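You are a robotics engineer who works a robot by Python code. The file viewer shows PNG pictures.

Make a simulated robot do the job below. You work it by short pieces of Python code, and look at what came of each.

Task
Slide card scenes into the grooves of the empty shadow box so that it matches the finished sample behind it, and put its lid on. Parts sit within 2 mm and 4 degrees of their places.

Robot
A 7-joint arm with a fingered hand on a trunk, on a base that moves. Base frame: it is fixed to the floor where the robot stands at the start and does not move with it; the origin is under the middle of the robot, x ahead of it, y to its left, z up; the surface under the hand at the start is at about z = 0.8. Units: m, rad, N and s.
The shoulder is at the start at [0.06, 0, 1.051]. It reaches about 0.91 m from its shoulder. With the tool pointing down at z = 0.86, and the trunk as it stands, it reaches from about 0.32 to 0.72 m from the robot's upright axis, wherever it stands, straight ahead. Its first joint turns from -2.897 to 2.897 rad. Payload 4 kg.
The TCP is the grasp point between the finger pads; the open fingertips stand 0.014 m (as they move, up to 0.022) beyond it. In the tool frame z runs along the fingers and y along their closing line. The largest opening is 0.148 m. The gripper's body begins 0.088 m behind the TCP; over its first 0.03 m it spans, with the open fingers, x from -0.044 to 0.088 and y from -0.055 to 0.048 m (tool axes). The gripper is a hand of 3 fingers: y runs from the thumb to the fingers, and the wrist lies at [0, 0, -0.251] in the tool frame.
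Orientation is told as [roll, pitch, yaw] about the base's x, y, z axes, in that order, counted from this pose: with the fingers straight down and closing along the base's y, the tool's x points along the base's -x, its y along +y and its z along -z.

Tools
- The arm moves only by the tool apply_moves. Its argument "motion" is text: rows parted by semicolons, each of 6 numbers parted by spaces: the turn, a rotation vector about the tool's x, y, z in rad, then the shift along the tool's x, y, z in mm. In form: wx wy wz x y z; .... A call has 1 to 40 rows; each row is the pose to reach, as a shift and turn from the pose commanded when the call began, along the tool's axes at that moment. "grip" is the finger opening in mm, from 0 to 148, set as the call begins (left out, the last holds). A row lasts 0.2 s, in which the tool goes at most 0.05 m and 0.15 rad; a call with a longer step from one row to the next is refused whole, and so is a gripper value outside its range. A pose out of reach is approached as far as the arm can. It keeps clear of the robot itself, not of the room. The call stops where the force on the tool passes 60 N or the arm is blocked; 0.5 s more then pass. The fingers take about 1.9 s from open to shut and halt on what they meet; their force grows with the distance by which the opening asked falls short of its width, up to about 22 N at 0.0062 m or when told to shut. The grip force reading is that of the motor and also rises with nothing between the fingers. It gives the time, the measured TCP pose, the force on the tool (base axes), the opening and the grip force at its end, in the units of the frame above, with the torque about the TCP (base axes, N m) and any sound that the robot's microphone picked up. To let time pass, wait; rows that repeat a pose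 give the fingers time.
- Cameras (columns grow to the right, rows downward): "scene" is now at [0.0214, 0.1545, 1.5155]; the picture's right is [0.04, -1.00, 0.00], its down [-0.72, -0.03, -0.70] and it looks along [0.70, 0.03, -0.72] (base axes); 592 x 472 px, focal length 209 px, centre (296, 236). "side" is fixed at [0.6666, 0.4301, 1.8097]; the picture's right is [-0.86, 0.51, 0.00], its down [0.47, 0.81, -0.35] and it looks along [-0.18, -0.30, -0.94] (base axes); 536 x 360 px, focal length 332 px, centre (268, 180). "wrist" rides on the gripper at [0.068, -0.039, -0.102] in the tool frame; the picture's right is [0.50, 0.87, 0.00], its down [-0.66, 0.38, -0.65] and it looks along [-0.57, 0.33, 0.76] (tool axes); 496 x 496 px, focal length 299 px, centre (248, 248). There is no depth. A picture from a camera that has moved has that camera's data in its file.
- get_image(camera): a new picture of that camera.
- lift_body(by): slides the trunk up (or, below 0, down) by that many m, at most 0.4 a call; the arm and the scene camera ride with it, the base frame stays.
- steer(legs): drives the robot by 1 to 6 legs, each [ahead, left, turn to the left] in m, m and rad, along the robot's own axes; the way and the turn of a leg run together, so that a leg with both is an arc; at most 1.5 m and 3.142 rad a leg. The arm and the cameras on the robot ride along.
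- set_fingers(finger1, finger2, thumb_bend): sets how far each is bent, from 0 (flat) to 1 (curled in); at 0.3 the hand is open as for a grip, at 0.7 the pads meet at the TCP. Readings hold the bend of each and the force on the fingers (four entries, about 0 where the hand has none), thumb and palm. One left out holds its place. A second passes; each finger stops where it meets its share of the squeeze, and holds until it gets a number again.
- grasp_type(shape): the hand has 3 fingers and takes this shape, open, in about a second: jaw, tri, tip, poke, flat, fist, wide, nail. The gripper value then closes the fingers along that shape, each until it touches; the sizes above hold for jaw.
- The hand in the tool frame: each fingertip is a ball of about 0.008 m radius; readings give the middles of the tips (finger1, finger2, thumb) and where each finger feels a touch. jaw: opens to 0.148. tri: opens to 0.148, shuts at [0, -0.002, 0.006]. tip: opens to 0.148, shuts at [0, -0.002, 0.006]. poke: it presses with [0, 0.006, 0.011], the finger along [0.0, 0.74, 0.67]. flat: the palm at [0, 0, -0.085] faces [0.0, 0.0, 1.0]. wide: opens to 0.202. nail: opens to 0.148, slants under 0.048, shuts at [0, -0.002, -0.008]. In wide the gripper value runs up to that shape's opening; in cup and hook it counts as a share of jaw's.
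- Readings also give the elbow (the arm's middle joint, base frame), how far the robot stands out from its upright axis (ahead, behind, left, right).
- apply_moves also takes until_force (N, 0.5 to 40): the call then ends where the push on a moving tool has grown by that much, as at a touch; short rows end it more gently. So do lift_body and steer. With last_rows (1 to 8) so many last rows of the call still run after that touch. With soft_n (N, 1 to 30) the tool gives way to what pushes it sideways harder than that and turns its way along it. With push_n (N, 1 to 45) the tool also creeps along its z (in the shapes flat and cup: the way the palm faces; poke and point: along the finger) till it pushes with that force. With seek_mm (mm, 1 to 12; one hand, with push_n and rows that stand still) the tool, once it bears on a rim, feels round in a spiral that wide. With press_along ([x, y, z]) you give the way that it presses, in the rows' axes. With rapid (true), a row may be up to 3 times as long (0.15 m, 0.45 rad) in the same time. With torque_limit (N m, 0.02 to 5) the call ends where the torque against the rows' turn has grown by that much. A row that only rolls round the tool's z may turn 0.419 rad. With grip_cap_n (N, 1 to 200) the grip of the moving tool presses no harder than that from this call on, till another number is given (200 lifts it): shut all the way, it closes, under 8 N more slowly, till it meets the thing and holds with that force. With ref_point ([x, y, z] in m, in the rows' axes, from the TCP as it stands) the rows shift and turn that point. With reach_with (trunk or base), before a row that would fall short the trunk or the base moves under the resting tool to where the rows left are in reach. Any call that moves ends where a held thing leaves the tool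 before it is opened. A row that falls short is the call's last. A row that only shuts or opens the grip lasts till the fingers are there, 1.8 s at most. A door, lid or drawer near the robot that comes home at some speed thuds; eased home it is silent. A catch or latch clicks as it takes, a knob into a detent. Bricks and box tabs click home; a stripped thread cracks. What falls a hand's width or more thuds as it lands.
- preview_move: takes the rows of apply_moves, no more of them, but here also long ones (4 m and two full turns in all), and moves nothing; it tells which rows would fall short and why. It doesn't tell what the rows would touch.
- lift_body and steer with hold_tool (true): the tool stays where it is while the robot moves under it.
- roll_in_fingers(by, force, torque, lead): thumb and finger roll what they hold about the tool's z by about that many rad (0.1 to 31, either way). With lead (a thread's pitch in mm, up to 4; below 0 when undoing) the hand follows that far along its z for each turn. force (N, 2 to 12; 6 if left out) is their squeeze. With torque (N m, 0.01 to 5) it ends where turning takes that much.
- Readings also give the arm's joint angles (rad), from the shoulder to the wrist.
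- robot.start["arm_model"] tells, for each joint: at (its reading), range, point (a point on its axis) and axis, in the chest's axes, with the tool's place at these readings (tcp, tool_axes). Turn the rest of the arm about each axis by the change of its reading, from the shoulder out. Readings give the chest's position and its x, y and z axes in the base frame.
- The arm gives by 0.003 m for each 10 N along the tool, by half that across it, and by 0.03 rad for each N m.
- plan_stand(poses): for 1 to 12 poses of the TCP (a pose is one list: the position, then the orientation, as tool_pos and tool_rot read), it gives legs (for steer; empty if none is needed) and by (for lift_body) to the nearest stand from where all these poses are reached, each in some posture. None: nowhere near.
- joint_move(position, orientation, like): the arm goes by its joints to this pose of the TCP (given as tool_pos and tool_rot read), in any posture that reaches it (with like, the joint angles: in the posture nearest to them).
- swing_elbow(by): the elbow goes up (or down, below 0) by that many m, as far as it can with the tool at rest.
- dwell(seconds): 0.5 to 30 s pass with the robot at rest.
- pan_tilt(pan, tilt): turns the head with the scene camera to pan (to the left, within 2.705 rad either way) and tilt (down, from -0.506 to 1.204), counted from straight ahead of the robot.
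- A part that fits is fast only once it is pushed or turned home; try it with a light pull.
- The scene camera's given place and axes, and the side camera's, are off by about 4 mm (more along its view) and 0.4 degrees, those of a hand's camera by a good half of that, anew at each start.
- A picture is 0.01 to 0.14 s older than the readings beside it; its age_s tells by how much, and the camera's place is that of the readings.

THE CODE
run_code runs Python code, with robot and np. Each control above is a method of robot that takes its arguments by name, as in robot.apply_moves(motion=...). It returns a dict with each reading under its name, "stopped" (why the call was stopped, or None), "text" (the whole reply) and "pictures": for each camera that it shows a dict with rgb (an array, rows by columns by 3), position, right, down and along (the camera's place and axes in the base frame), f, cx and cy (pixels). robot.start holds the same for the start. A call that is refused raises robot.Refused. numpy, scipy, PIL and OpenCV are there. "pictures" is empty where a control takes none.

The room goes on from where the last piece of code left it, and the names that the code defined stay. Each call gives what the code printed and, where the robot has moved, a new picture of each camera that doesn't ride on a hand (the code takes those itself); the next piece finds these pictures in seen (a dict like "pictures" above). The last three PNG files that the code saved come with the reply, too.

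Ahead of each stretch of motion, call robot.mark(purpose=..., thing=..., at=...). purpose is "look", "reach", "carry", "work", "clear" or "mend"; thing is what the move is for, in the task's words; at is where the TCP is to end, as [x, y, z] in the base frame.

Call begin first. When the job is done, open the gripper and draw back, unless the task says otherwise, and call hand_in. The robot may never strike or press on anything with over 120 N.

Request:
begin()

```text
The code runs in /workdir/runs/start0.
t: 0.0
tool_pos: [0.3187, -0.1448, 1.0975]
tool_rot: [-0.001, -0.001, 0.0]
ft_force: [0.6, 0.6, -0.5]
moment: [-0.02, 0.01, -0.01]
grip_width: 0.1478
finger_force: 0.2
shape: jaw
bend: [0.3, 0.3, 0.3]
finger forces: [0.0, 0.1, 0.1, 0.0, 0.0, 0.0]
fingertips: [[0.0714, 0.0412, 0.006], [-0.0713, 0.0411, 0.0059], [-0.0006, -0.0815, 0.0059]]
joint angles: [0.239, -0.192, -0.232, 1.99, -0.045, 1.339, -2.026]
elbow: [0.0301, -0.0004, 1.3869]
trunk travel left (down, up): [-0.486, 0.104]
robot x, y, heading: [-0.0011, 0.0026, -0.0]
stands out: [0.402, 0.285, 0.332, 0.261]
chest position: [0.0003, 0.0015, 1.0504]
chest axes: [[1.0, 0.0, 0.0], [0.0, 1.0, 0.0], [0.0, 0.0, 1.0]]
head pan, tilt: [0.044, 0.801]
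at 0 s; pictures: scene, side
```

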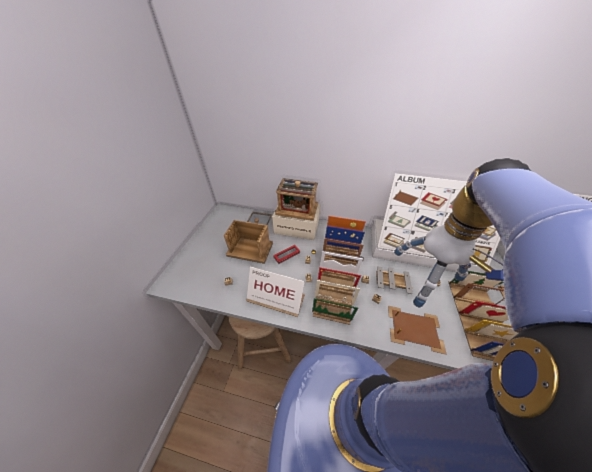

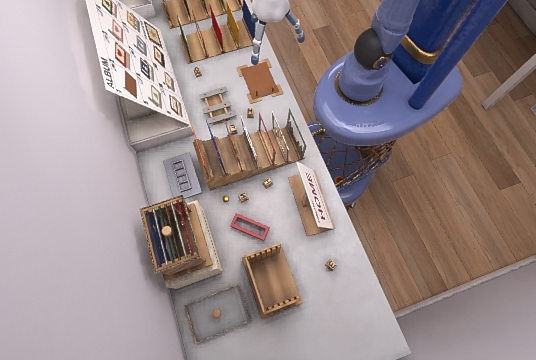

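```python
from PIL import Image
import cv2, json
print(robot.start.keys())
print(robot.start['arm_model'])
P=robot.start['pictures']
for k,v in P.items():
    print(k,{a:b for a,b in v.items() if a!='rgb'})
def crop(pic,x0,y0,x1,y1,s,name):
    im=pic['rgb'] if isinstance(pic,dict) else pic
    c=np.ascontiguousarray(im[y0:y1,x0:x1]).astype(np.uint8)
    c=cv2.resize(c,None,fx=s,fy=s,interpolation=cv2.INTER_CUBIC)
    Image.fromarray(c).save(name)
crop(P['scene'],200,160,400,340,5,'a.png')
crop(P['side'],120,90,360,360,4,'b.png')
w=robot.get_image(camera='wrist')
print(w.keys())
Image.fromarray(w['pictures']['wrist']['rgb']).save('c.png')
```

```text
dict_keys(['stopped', 'text', 't', 'tool_pos', 'tool_rot', 'ft_force', 'moment', 'grip_width', 'finger_force', 'shape', 'bend', 'finger forces', 'fingertips', 'joint angles', 'elbow', 'trunk travel left (down, up)', 'robot x, y, heading', 'stands out', 'chest position', 'chest axes', 'head pan, tilt', 'pictures', 'arm_model'])
{'at': [0.23894, -0.19129, -0.23143, 1.98915, -0.04468, 1.33902, -2.02685], 'range': [[-2.86234, 2.86234], [-1.46608, 2.05949], [-2.56563, 2.56563], [0.03491, 2.56563], [-2.86234, 2.86234], [-2.00713, 2.00713], [-3.00197, 3.00197]], 'point': [[0.06, 0.0, -0.1617], [0.06, 0.0, 0.0002], [0.0414, 0.0045, 0.0993], [0.0298, -0.0013, 0.3374], [0.127, -0.0508, 0.3491], [0.3192, -0.1451, 0.2986], [0.3192, -0.145, 0.2286]], 'axis': [[0.0, 0.0, -1.0], [0.2367, 0.9716, 0.0], [-0.1847, 0.045, 0.9818], [0.4491, 0.8924, 0.0436], [0.8738, -0.4285, -0.2298], [0.4403, 0.8978, 0.0001], [0.0, 0.0001, -1.0]], 'slides': [False, False, False, False, False, False, False], 'tcp': [0.3192, -0.145, 0.0479], 'tool_axes': [[-1.0, -0.0001, 0.0], [-0.0001, 1.0, 0.0001], [0.0, 0.0001, -1.0]]}
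scene {'position': array([0.0214, 0.1545, 1.5155]), 'right': array([ 0.0431, -0.9991,  0.    ]), 'down': array([-0.7172, -0.0309, -0.6962]), 'along': array([ 0.6955,  0.03  , -0.7179]), 'f': 209.0, 'cx': 296.0, 'cy': 236.0, 'age_s': 0.035}
wrist {'position': array([ 0.2516, -0.185 ,  1.2006]), 'right': array([-5.015e-01,  8.652e-01,  8.000e-04]), 'down': array([0.6554, 0.3792, 0.6533]), 'along': array([ 0.5649,  0.3282, -0.7571]), 'f': 299.4, 'cx': 248.0, 'cy': 248.0, 'age_s': 0.029}
side {'position': array([0.6666, 0.4301, 1.8097]), 'right': array([-0.8631,  0.505 ,  0.    ]), 'down': array([ 0.4735,  0.8093, -0.3478]), 'along': array([-0.1756, -0.3002, -0.9376]), 'f': 331.5, 'cx': 268.0, 'cy': 180.0, 'age_s': 0.04}
dict_keys(['stopped', 'text', 'taken', 'pictures'])
at 0 s; pictures: a.png, b.png, c.png
```

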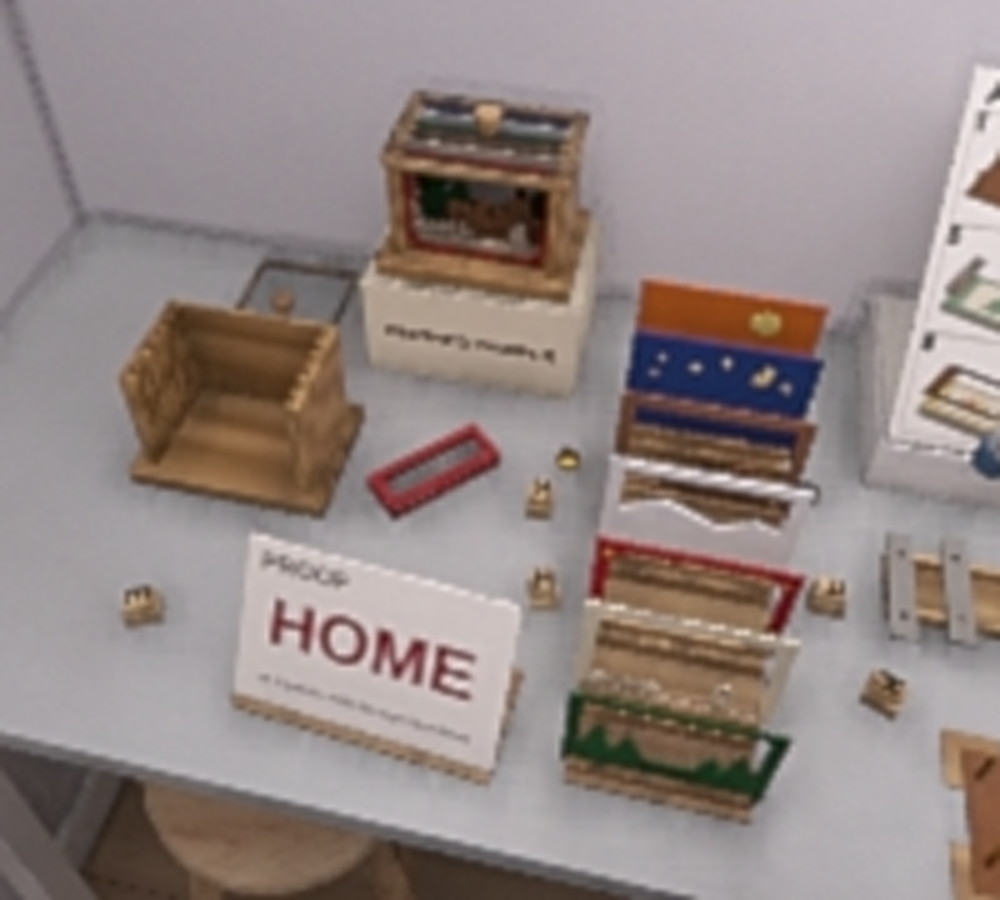

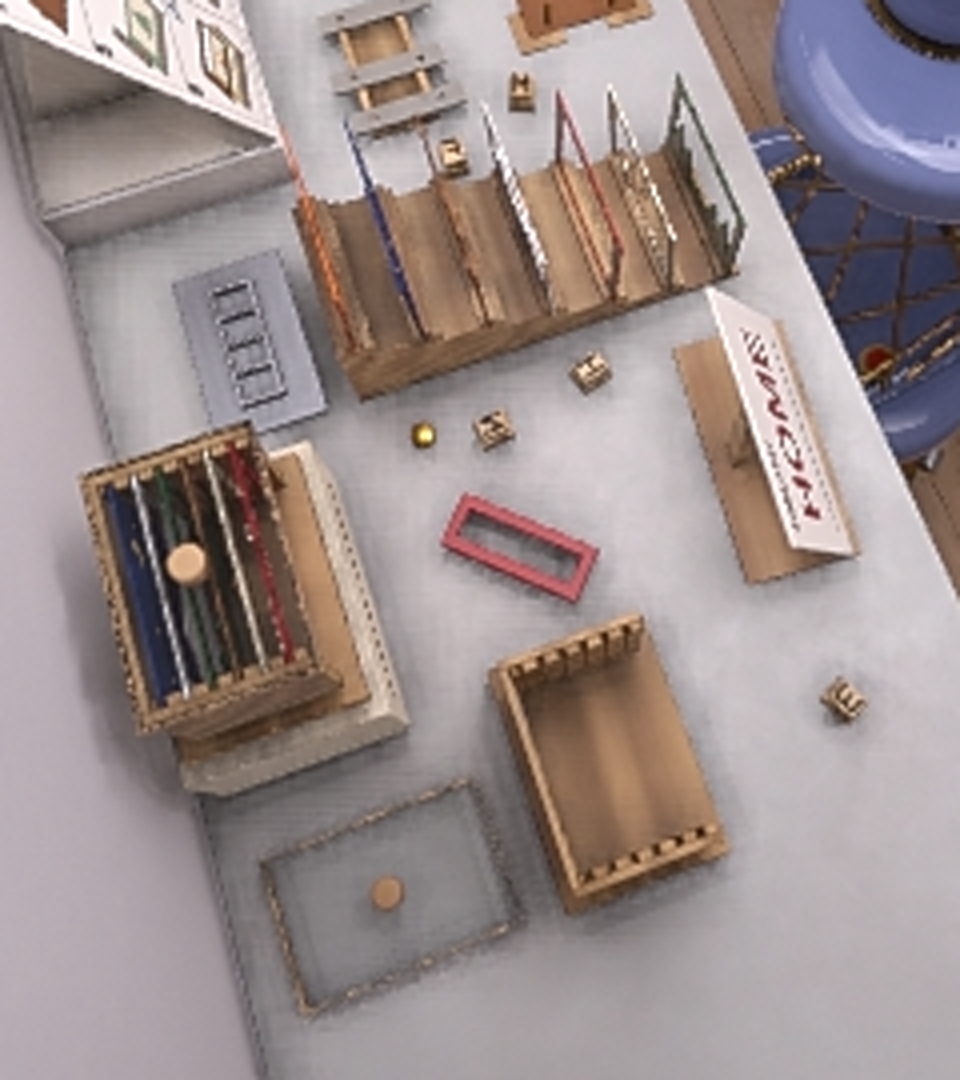

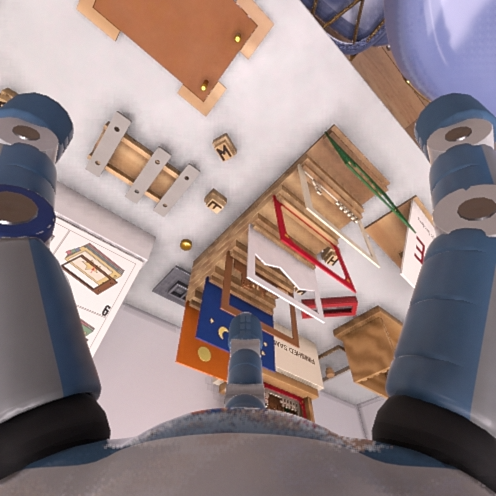

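```python
from scipy.spatial.transform import Rotation as Rot
np.set_printoptions(precision=4,suppress=True,linewidth=150)
def ray(p,u,v):
    d=p['along']+p['right']*(u-p['cx'])/p['f']+p['down']*(v-p['cy'])/p['f']
    return d/np.linalg.norm(d)
def onz(p,u,v,z):
    d=ray(p,u,v); return p['position']+d*(z-p['position'][2])/d[2]
def proj(p,X):
    X=np.asarray(X,float)-p['position']
    a=X@p['along']
    return np.stack([p['cx']+p['f']*(X@p['right'])/a,p['cy']+p['f']*(X@p['down'])/a],-1)
def tri(obs):
    A=np.zeros((3,3));b=np.zeros(3)
    for p,u,v in obs:
        d=ray(p,u,v);M=np.eye(3)-np.outer(d,d);A+=M;b+=M@p['position']
    X=np.linalg.solve(A,b)
    return X,[np.round(proj(p,X)-[u,v],1) for p,u,v in obs]
def zoom(pic,x0,y0,x1,y1,s,name,grid=10,pts=None,lines=None,gain=1.0):
    im=pic['rgb']
    c=np.ascontiguousarray(im[y0:y1,x0:x1]).astype(np.float32)
    c=np.clip(cv2.resize(c,None,fx=s,fy=s,interpolation=cv2.INTER_LANCZOS4)*gain,0,255).astype(np.uint8)
    T=lambda u,v:(int(round((u-x0+0.5)*s-0.5)),int(round((v-y0+0.5)*s-0.5)))
    if grid:
        for u in range((x0//grid+1)*grid,x1,grid):
            a=T(u,y0)[0];cv2.line(c,(a,0),(a,8),(255,255,0),1);cv2.putText(c,str(u),(a-12,20),0,0.4,(255,255,0),1)
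        for v in range((y0//grid+1)*grid,y1,grid):
            a=T(x0,v)[1];cv2.line(c,(0,a),(8,a),(255,255,0),1);cv2.putText(c,str(v),(10,a+4),0,0.4,(255,255,0),1)
    if pts is not None:
        for X in pts:
            u,v=proj(pic,X);cv2.circle(c,T(u,v),2,(0,255,0),-1)
    if lines is not None:
        for A,B in lines:
            cv2.line(c,T(*proj(pic,A)),T(*proj(pic,B)),(0,255,0),1,cv2.LINE_AA)
    Image.fromarray(c).save(name)
def avg(cam,n=6):
    ps=[robot.get_image(camera=cam)['pictures'][cam] for i in range(n)]
    p=dict(ps[-1]);p['rgb']=np.mean([q['rgb'].astype(np.float32) for q in ps],0)
    print(cam,'noise',np.std(ps[0]['rgb'].astype(float)-ps[-1]['rgb']))
    return p
S0=avg('scene');D0=avg('side');W0=avg('wrist',2)
zoom(D0,130,185,230,295,9,'a.png')
zoom(D0,175,235,315,350,7,'b.png')
zoom(S0,215,170,330,275,9,'c.png')
```

```text
scene noise 1.0842301928713711
side noise 1.1143701214274973
wrist noise 2.9854097497410934
at 0 s; pictures: a.png, b.png, c.png
```

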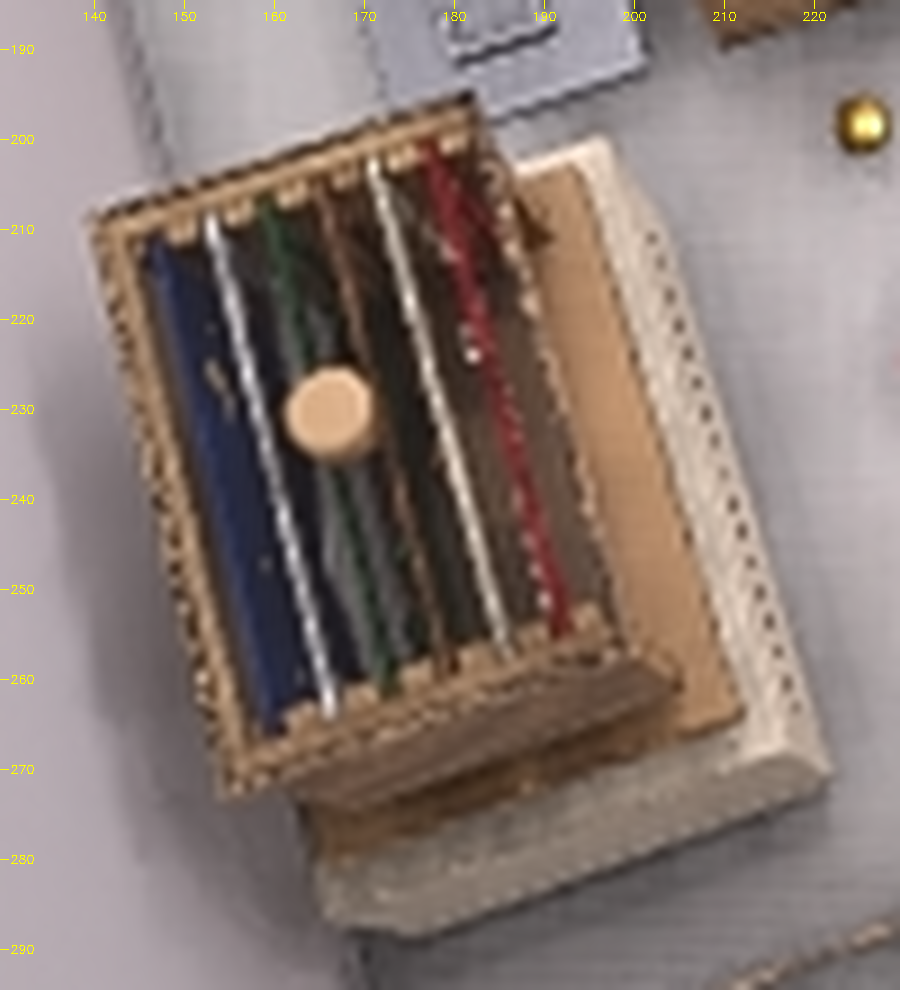

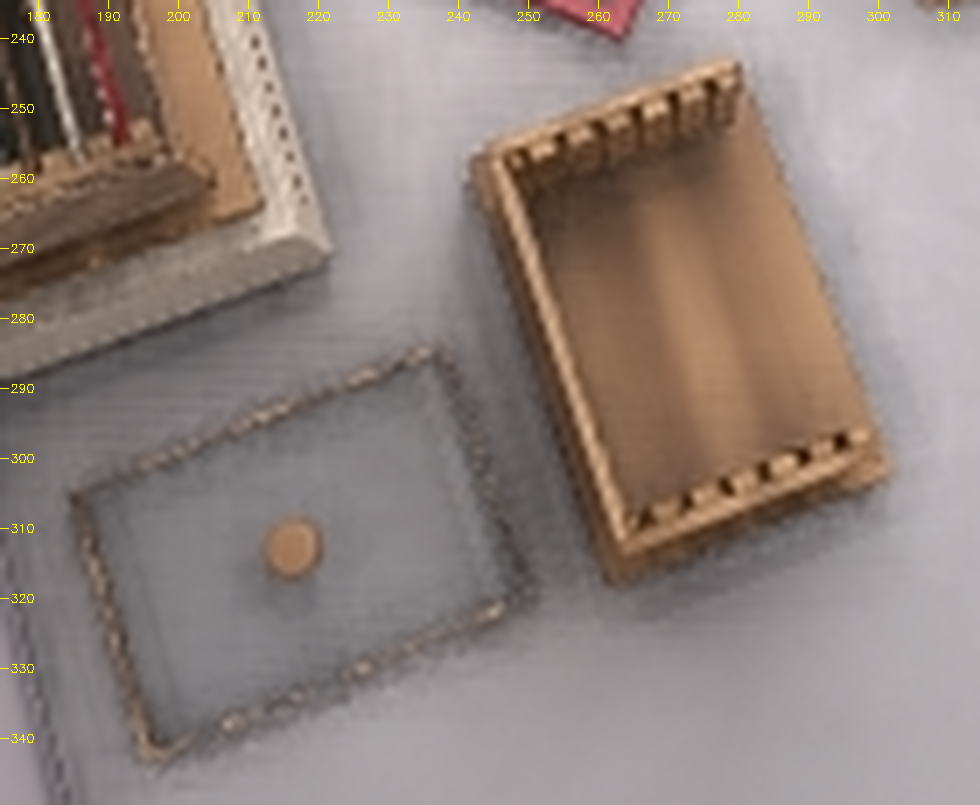

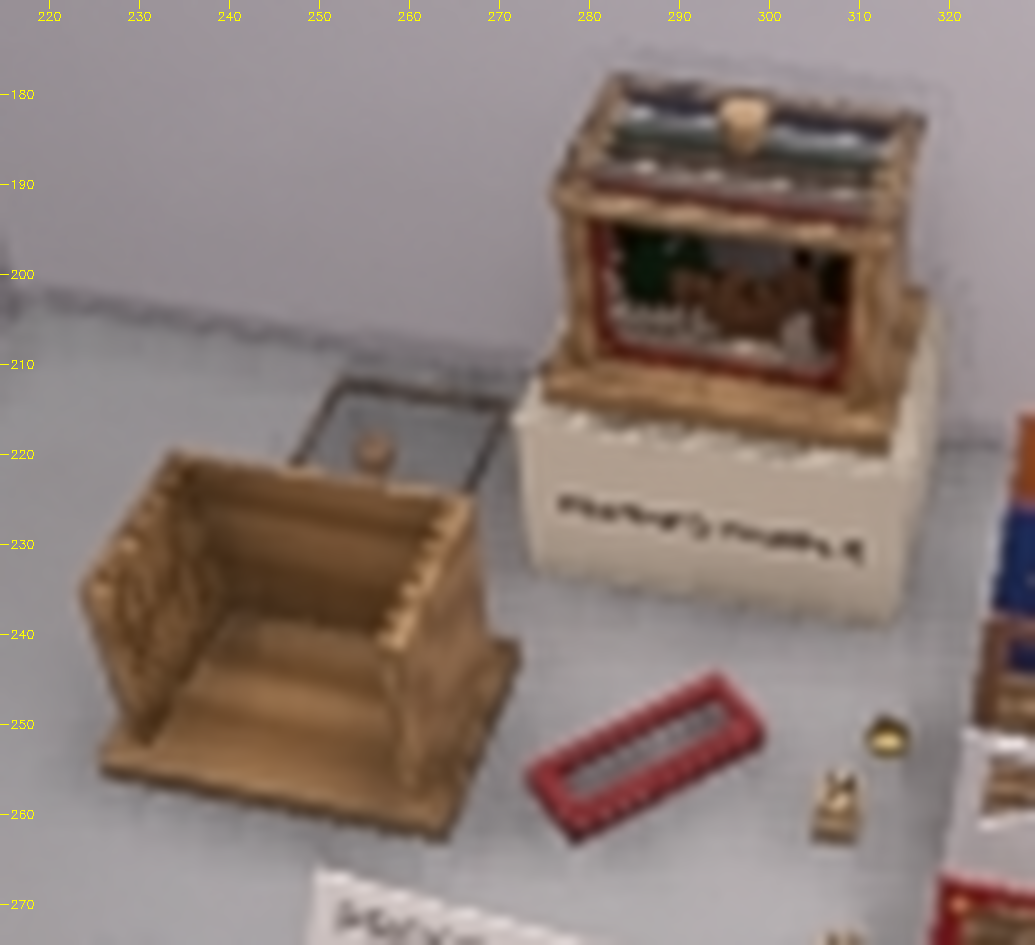

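```python
zoom(D0,180,100,320,200,7,'a.png')
zoom(S0,300,205,380,330,8,'b.png')
zoom(W0,165,115,425,425,4,'c.png',grid=20)
```

```text
at 0 s; pictures: a.png, b.png, c.png
```

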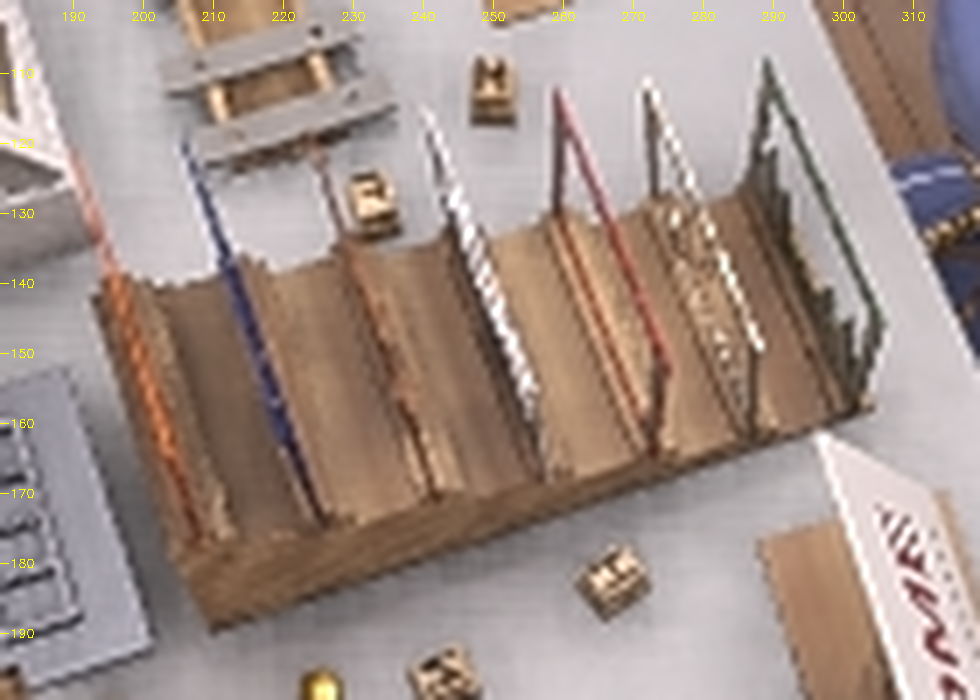

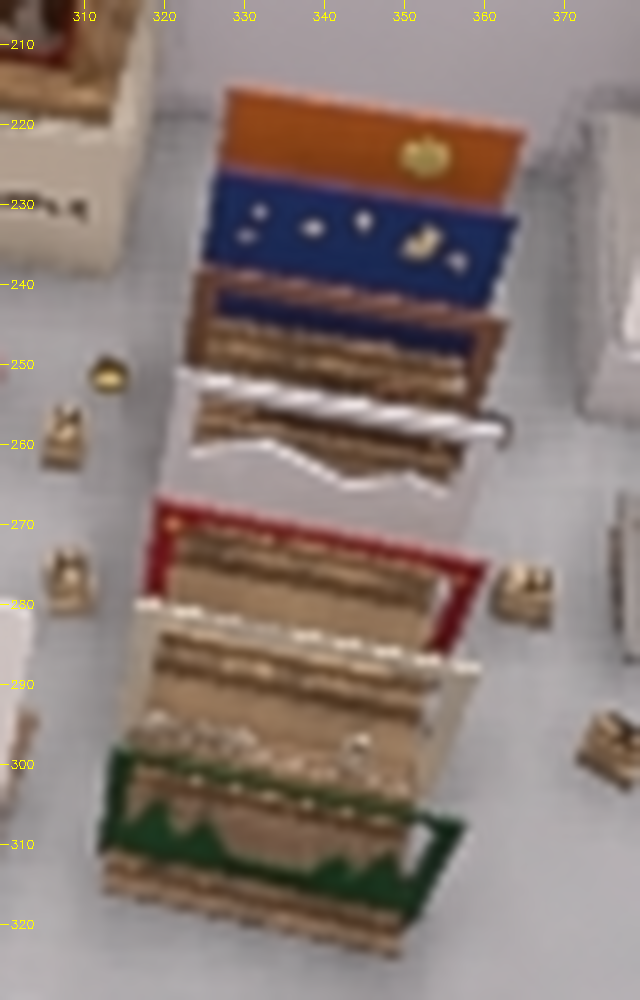

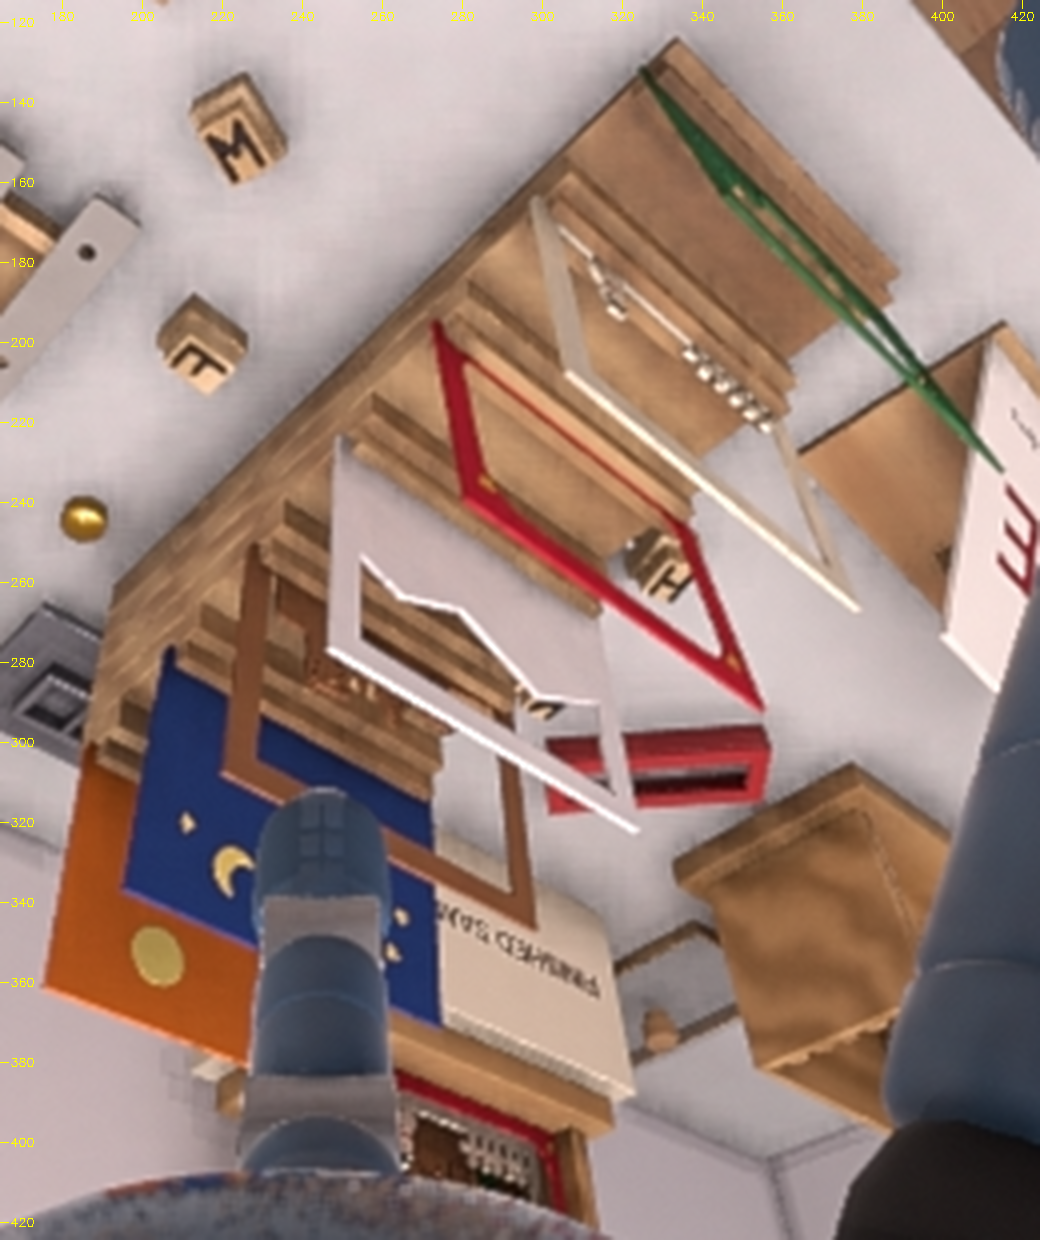

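```python
ob={
'greenR':[(S0,357.8,307.3),(D0,289,107.8),(W0,344.5,163)],
'greenL':[(S0,313.3,297.7),(D0,305.7,145.7),(W0,415,232)],
'creamR':[(S0,359.5,287.5),(D0,271.8,110.5),(W0,306,207.5)],
'creamL':[(S0,316.3,279.5),(D0,288.3,149.5),(W0,379,266.7)],
'redR':[(S0,360.3,274.8),(D0,259,112),(W0,280.3,238.3)],
'redL':[(S0,318.8,266.8),(D0,275,152.3),(W0,355.5,292)],
'whiteR':[(S0,362.3,257.8),(D0,240.3,115),(W0,246.5,277)],
'whiteL':[(S0,321.7,250.5),(W0,324,322.3)],
'brownR':[(S0,363,244.3),(W0,219.8,307.7)],
'brownL':[(S0,324.2,237.8),(W0,298.3,346.5)],
'blueR':[(S0,364.3,231.5),(D0,205.5,119),(W0,195,336.3)],
'blueL':[(S0,326.5,225.7),(W0,274.5,371)],
'orangeR':[(S0,365,221),(D0,189.5,120),(W0,175,361)],
'boxFRtop':[(S0,259,241),(D0,279.7,243.3)],
'boxBRtop':[(S0,266.7,224.5),(D0,244,256.7),(W0,353.5,381.3)],
'boxBLtop':[(S0,233.7,219.7),(D0,263.7,313.7)],
'boxFLtop':[(S0,223.5,235),(D0,299.5,298.5)],
'baseFL':[(S0,225.7,253.5),(D0,301.3,301.5)],
'baseBR':[(S0,272.3,241.3),(D0,241.5,258),(W0,333,330.5)],
'lidknob':[(S0,256,219),(D0,216.3,312.7),(W0,329.7,373.5)],
'sampleknob':[(S0,297.2,182),(D0,166,230)],
'ball':[(S0,313,251.3),(D0,225.4,198.3),(W0,185.3,244)],
}
X={}
for k,o in ob.items():
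    X[k],e=tri(o);print(k,X[k],e)
```

```text
greenR [ 0.3185 -0.0283  0.9075] [array([ 2.3, -0.5]), array([0.9, 1.7]), array([1.4, 0.1])]
greenL [0.3437 0.1086 0.9078] [array([ 1.7, -0.4]), array([0.9, 1.3]), array([0.9, 0.2])]
creamR [ 0.3758 -0.0386  0.9248] [array([ 2. , -0.2]), array([0.8, 1.6]), array([0.7, 0.9])]
creamL [0.4006 0.0988 0.9237] [array([ 1.6, -0.4]), array([0.8, 1.3]), array([1. , 0.2])]
redR [ 0.4163 -0.0458  0.9381] [array([ 2.1, -0.6]), array([1. , 1.8]), array([1.1, 0.2])]
redL [0.4423 0.0915 0.9378] [array([ 1.2, -0.5]), array([0.8, 1.1]), array([ 0.5, -0.2])]
whiteR [ 0.4739 -0.0569  0.9553] [array([ 1.6, -0.6]), array([0.8, 1.4]), array([ 0.8, -0.2])]
whiteL [0.5026 0.0843 0.9506] [array([ 0. , -0.2]), array([ 0.3, -0.6])]
brownR [ 0.5298 -0.063   0.9625] [array([ 0.2, -0.7]), array([ 1.1, -1.8])]
brownL [0.5519 0.0742 0.965 ] [array([ 0.1, -0.4]), array([ 0.5, -0.9])]
blueR [ 0.5721 -0.0757  0.9863] [array([ 1.8, -0.9]), array([1.2, 1.9]), array([ 0.6, -0.3])]
blueL [0.6003 0.0643 0.982 ] [array([ 0.2, -0.6]), array([ 0.9, -1.5])]
orangeR [ 0.6134 -0.0835  1.002 ] [array([ 2.2, -1.2]), array([1.7, 2.4]), array([ 0.6, -0.4])]
boxFRtop [0.5637 0.319  0.9226] [array([ 0.5, -0.1]), array([0.6, 0.5])]
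boxBRtop [0.6632 0.302  0.9183] [array([ 0.9, -0.2]), array([0.6, 0.9]), array([0.6, 0.1])]
boxBLtop [0.6874 0.449  0.9182] [array([ 0.7, -0.1]), array([0.9, 0.8])]
boxFLtop [0.5912 0.4643 0.9216] [array([ 0.9, -0.2]), array([1.2, 0.8])]
baseFL [0.582  0.4778 0.8167] [array([ 1. , -0.2]), array([1.3, 0.9])]
baseBR [0.6709 0.2865 0.8028] [array([1.2, 0.4]), array([0.9, 1.3]), array([0.3, 1.2])]
lidknob [0.8024 0.3836 0.8227] [array([1.1, 0.1]), array([0.7, 1.2]), array([0.6, 0.4])]
sampleknob [0.7893 0.1784 1.0488] [array([ 1. , -0.4]), array([1.4, 1.4])]
ball [0.6648 0.0213 0.7056] [array([15.8,  6.4]), array([-16.1,  -3.3]), array([49.8, 15.4])]
at 0 s; pictures: none, as the robot has not moved
```

```python
print('table edge',[onz(S0,u,v,0.8) for u,v in [(146,293),(300,333),(440,366)]])
print('table edge side',[onz(D0,u,v,0.8) for u,v in [(395,345),(350,215),(295,100)]])
print('table back',[onz(S0,u,v,0.8) for u,v in [(216,203),(320,219)]])
print('floor',[onz(S0,u,v,0.0) for u,v in [(150,450),(215,345),(241,367),(289,360)]])
print('stool',[onz(S0,u,v,0.45) for u,v in [(230,320),(250,338),(275,333)]])
zoom(D0,280,0,536,260,4,'a.png',grid=20)
zoom(S0,130,270,430,472,3,'b.png',grid=20)
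yaw=np.radians(-100.5)
poses=[[0.331,0.04,0.91,0,0,yaw],[0.331,0.04,1.03,0,0,yaw],[0.585,-0.005,0.985,0,0,yaw],[0.585,-0.005,1.08,0,0,yaw],[0.665,0.377,1.05,0,0,yaw],[0.585,0.39,0.93,0,0,yaw],[0.802,0.384,0.82,0,0,yaw],[0.802,0.384,0.97,0,0,yaw]]
print(robot.plan_stand(poses=poses)['text'])
print(robot.plan_stand(poses=poses[:6])['text'])
```

```text
table edge [array([0.391 , 0.7367, 0.8   ]), array([0.2712, 0.1521, 0.8   ]), array([ 0.1949, -0.2667,  0.8   ])]
table edge side [array([0.4206, 0.6993, 0.8   ]), array([0.3152, 0.337 , 0.8   ]), array([ 0.2406, -0.1073,  0.8   ])]
table back [array([0.9538, 0.6456, 0.8   ]), array([0.8424, 0.0655, 0.8   ])]
floor [array([-0.0517,  0.892 , -0.    ]), array([0.4487, 0.7168, 0.    ]), array([0.3294, 0.5137, 0.    ]), array([0.3812, 0.215 , 0.    ])]
stool [array([0.4418, 0.5102, 0.45  ]), array([0.3599, 0.3911, 0.45  ]), array([0.3881, 0.2733, 0.45  ])]
legs: None
by: None
legs: [[0.075, 0.225, 0.0]]
by: 0.1
at 0 s; pictures: scene, side, a.png, b.png
```

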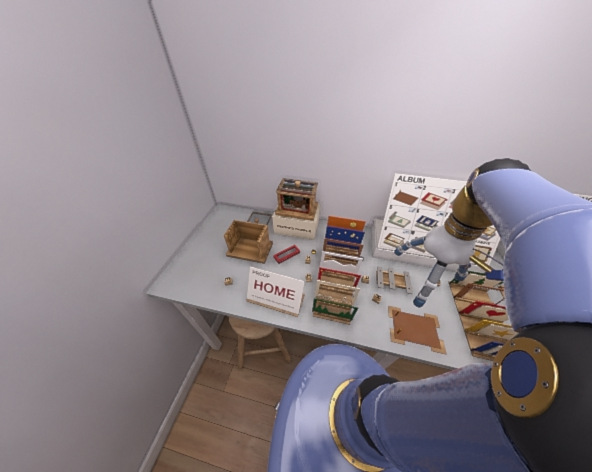

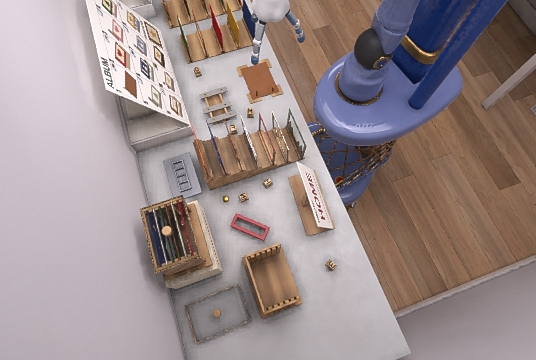

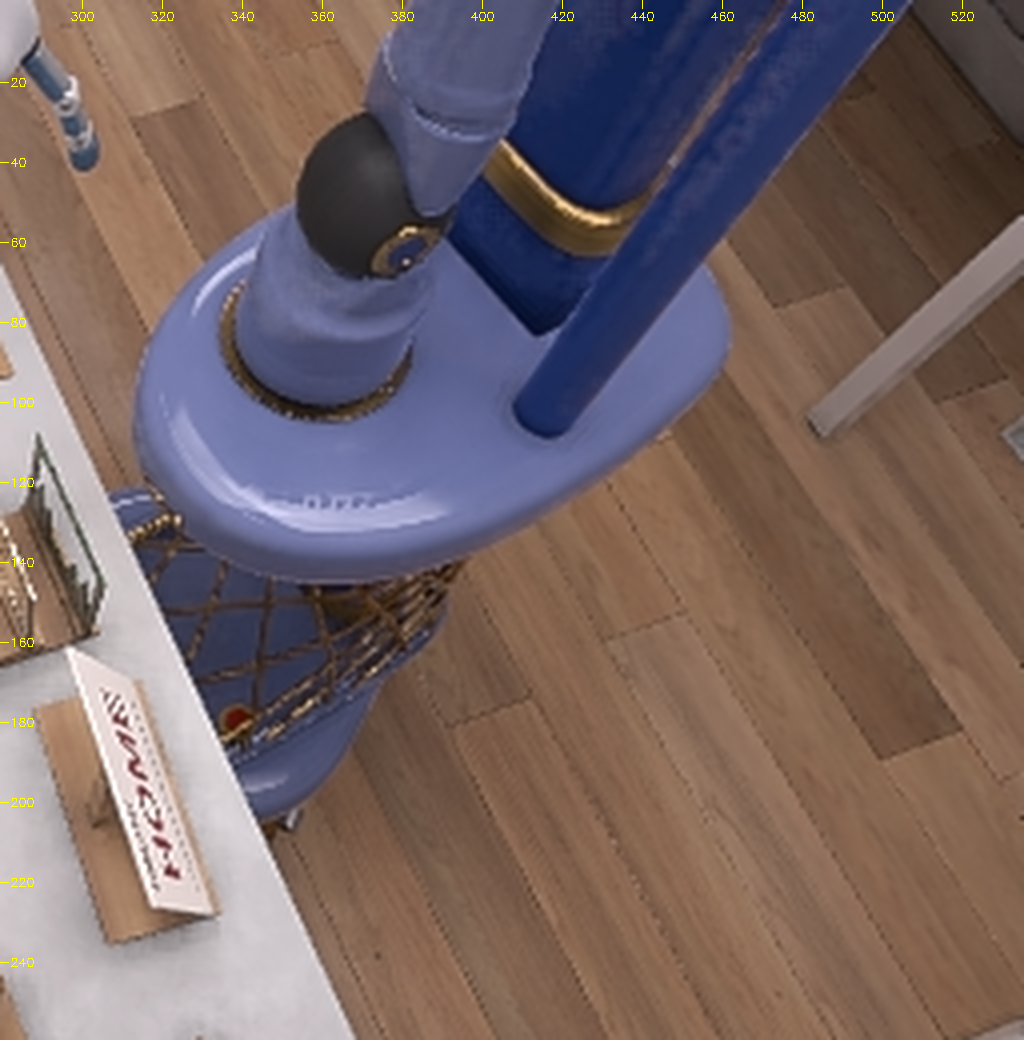

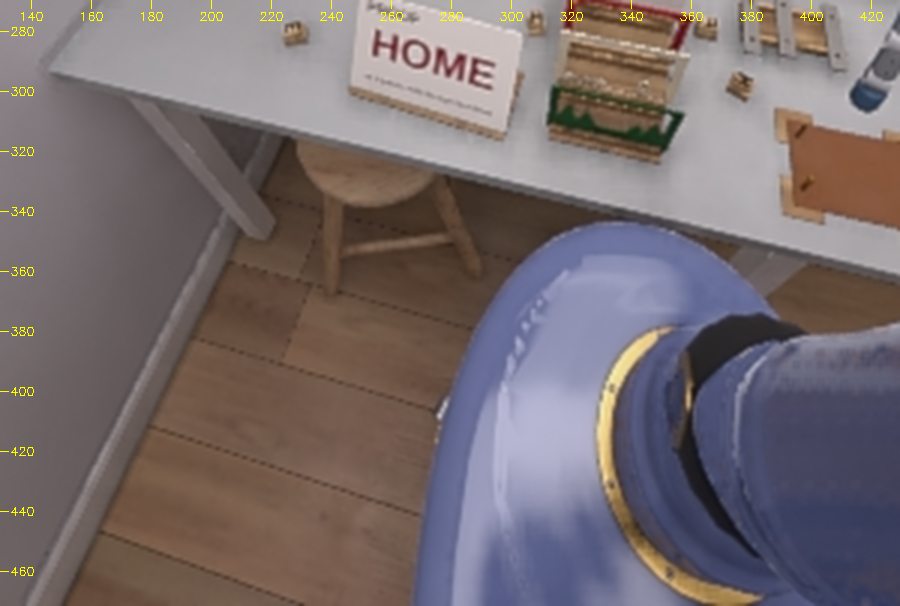

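```python
for z in (0.8,0.85,0.89): print('plate',z,[onz(D0,u,v,z)[:2] for u,v in [(313,100),(322,130),(345,143),(380,143),(425,122),(461,85)]], [onz(S0,u,v,z)[:2] for u,v in [(340,344),(300,362),(280,400)]])
for z in (0.1,0.2,0.3): print('base',z,[onz(D0,u,v,z)[:2] for u,v in [(345,204),(360,195),(370,178),(391,150),(310,122)]])
print('wheel',tri([(S0,277,407),(D0,352,204)]))
def ps(poses):
    return robot.plan_stand(poses=poses)['text'].replace('\n',' ')
print(ps([[0.802,0.384,0.82,0,0,yaw]]))
print(ps([[0.802,0.384,0.82,0,0,yaw],[0.802,0.384,0.97,0,0,yaw],[0.625,0.383,0.97,0,0,yaw+1.57]]))
def Rt(yawdeg,tilt=0,tdir=0):
    # tool rotation matrix; tilt: fingers lean towards azimuth tdir
    R=Rot.from_euler('z',yawdeg,degrees=True).as_matrix()@np.diag([-1,1,-1.])
    ax=np.array([np.sin(np.radians(tdir)),-np.cos(np.radians(tdir)),0])
    return Rot.from_rotvec(ax*np.radians(tilt)).as_matrix()@R
def rpy(R): return Rot.from_matrix(R@np.diag([-1,1,-1.])).as_euler('xyz')
def Rof(r): return Rot.from_euler('xyz',r).as_matrix()@np.diag([-1,1,-1.])
for t in (5,10,15,20):
    R=Rt(-100.5,t,10);print(t,R[:,2],ps(poses[:6]+[[0.802,0.384,0.82,*rpy(R)],[0.802,0.384,0.97,*rpy(R)]]))
```

```text
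plate 0.8 [array([ 0.1852, -0.0749]), array([0.2244, 0.0423]), array([0.1847, 0.1232]), array([0.0824, 0.183 ]), array([-0.1018,  0.1967]), array([-0.314 ,  0.1432])] [array([0.2431, 0.0242]), array([0.1874, 0.1496]), array([0.0946, 0.201 ])]
plate 0.85 [array([ 0.209 , -0.0499]), array([0.2463, 0.0615]), array([0.2086, 0.1384]), array([0.1113, 0.1953]), array([-0.0637,  0.2083]), array([-0.2655,  0.1574])] [array([0.2276, 0.0333]), array([0.1758, 0.15  ]), array([0.0895, 0.1978])]
plate 0.89 [array([ 0.2281, -0.0299]), array([0.2639, 0.0768]), array([0.2277, 0.1505]), array([0.1344, 0.2051]), array([-0.0333,  0.2175]), array([-0.2266,  0.1687])] [array([0.2152, 0.0406]), array([0.1665, 0.1502]), array([0.0854, 0.1952])]
base 0.1 [array([0.0596, 0.2094]), array([-0.0395,  0.2087]), array([-0.1449,  0.1565]), array([-0.3498,  0.079 ]), array([-0.0506, -0.3067])]
base 0.2 [array([0.0951, 0.2223]), array([0.0018, 0.2217]), array([-0.0974,  0.1725]), array([-0.2904,  0.0996]), array([-0.0087, -0.2636])]
base 0.3 [array([0.1306, 0.2352]), array([0.0431, 0.2346]), array([-0.05  ,  0.1885]), array([-0.2309,  0.1201]), array([ 0.0333, -0.2205])]
wheel (array([0.1154, 0.2489, 0.3282]), [array([-1.5,  0.7]), array([-1.3, -0.8])])
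legs: None by: None
legs: None by: None
5 [ 0.0858  0.0151 -0.9962] legs: None by: None
10 [ 0.171   0.0302 -0.9848] legs: [[0.075, 0.375, 0.0]] by: 0.1
15 [ 0.2549  0.0449 -0.9659] legs: [[0.075, 0.225, 0.0]] by: 0.1
20 [ 0.3368  0.0594 -0.9397] legs: [[0.075, 0.225, 0.0]] by: 0.1
at 0 s; pictures: scene, side
```

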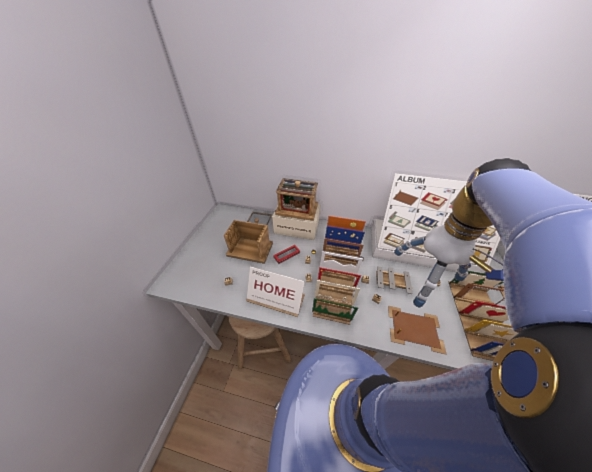

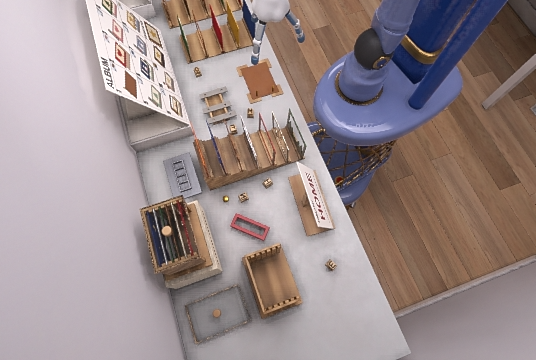

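```python
robot.mark(purpose="reach",thing="blue card scene",at=[0.586,-0.005,0.985])
r=robot.lift_body(by=0.09,hold_tool=True);print(r['text'])
W1=avg('wrist',2)
r=robot.steer(legs=[[0.068,0.28,0.0]]);print(r['text'])
W2=avg('wrist',4);S2=avg('scene',4)
zoom(W2,0,0,496,496,2,'a.png',grid=20)
```

```text
t: 1.9
tool_pos: [0.3186, -0.145, 1.0971]
tool_rot: [-0.001, -0.001, 0.0]
ft_force: [0.2, 0.0, 0.4]
moment: [-0.01, -0.02, 0.02]
grip_width: 0.1478
finger_force: 0.0
shape: jaw
bend: [0.3, 0.3, 0.3]
finger forces: [0.0, 0.0, 0.0, 0.1, 0.1, 0.0]
fingertips: [[0.0714, 0.0412, 0.006], [-0.0713, 0.0411, 0.0059], [-0.0006, -0.0815, 0.0059]]
joint angles: [0.251, -0.119, -0.241, 2.203, -0.031, 1.054, -2.046]
elbow: [0.0541, -0.0065, 1.4781]
trunk travel left (down, up): [-0.576, 0.014]
robot x, y, heading: [-0.0011, 0.0026, -0.0]
stands out: [0.402, 0.285, 0.332, 0.261]
chest position: [-0.0007, 0.0006, 1.1374]
chest axes: [[1.0, 0.0, 0.0001], [0.0, 1.0, -0.0001], [-0.0001, 0.0001, 1.0]]
head pan, tilt: [0.044, 0.801]
wrist noise 4.822834296392207
t: 4.3
tool_pos: [0.3852, 0.1319, 1.0986]
tool_rot: [-0.001, -0.001, 0.0]
ft_force: [-0.4, 0.7, -0.5]
moment: [-0.03, -0.01, 0.0]
grip_width: 0.1478
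finger_force: 0.0
shape: jaw
bend: [0.3, 0.3, 0.3]
finger forces: [0.0, 0.1, 0.0, 0.0, 0.0, 0.0]
fingertips: [[0.0714, 0.0412, 0.006], [-0.0713, 0.0411, 0.0059], [-0.0006, -0.0815, 0.0059]]
joint angles: [0.251, -0.119, -0.241, 2.201, -0.033, 1.056, -2.046]
elbow: [0.1197, 0.2702, 1.4778]
trunk travel left (down, up): [-0.573, 0.017]
robot x, y, heading: [0.0701, 0.2775, 0.007]
stands out: [0.402, 0.322, 0.332, 0.303]
chest position: [0.0655, 0.2784, 1.1382]
chest axes: [[1.0, -0.0001, 0.0001], [0.0001, 1.0, -0.0004], [-0.0001, 0.0004, 1.0]]
head pan, tilt: [0.044, 0.801]
wrist noise 2.52631091312617
scene noise 1.0831250077568821
at 4 s; pictures: scene, side, a.png
```

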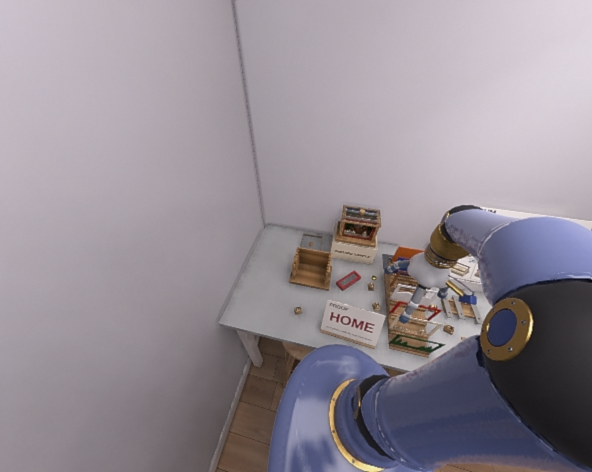

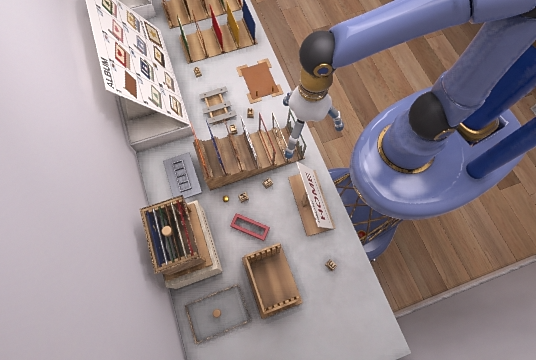

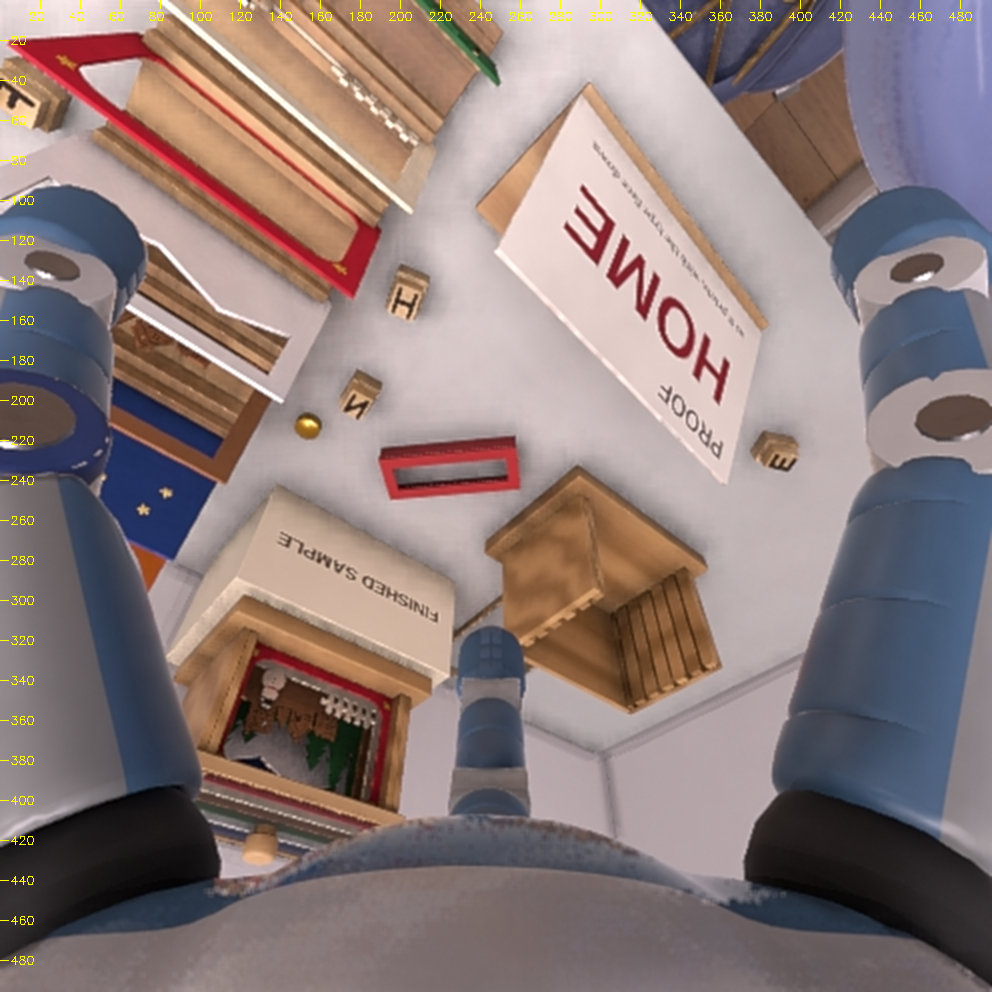

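```python
zoom(W2,80,285,230,440,7,'a.png',grid=10,gain=1.3)
zoom(W2,235,225,370,365,8,'b.png',grid=10,gain=1.2)
def rectify(p,O,ex,ey,w,h,res=0.0002):
    # picture of the plane O + a*ex + b*ey (a to the right, b down)
    a,b=np.meshgrid(np.arange(0,w,res),np.arange(0,h,res))
    Xs=np.asarray(O)+a[...,None]*np.asarray(ex)+b[...,None]*np.asarray(ey)
    uv=proj(p,Xs).astype(np.float32)
    return np.clip(cv2.remap(p['rgb'].astype(np.float32),uv[...,0],uv[...,1],cv2.INTER_CUBIC),0,255).astype(np.uint8)
th=np.radians(-10.5);ef=np.array([np.cos(th),np.sin(th),0]);el=np.array([-np.sin(th),np.cos(th),0]);ez=np.array([0,0,1.])
O=np.array([0.789,0.178,1.05])-0.04*ef+0.11*el
im=rectify(W2,O,-el,-ez,0.22,0.18)
Image.fromarray(np.clip(im*1.4,0,255).astype(np.uint8)).save('c.png')
```

```text
at 4 s; pictures: a.png, b.png, c.png
```

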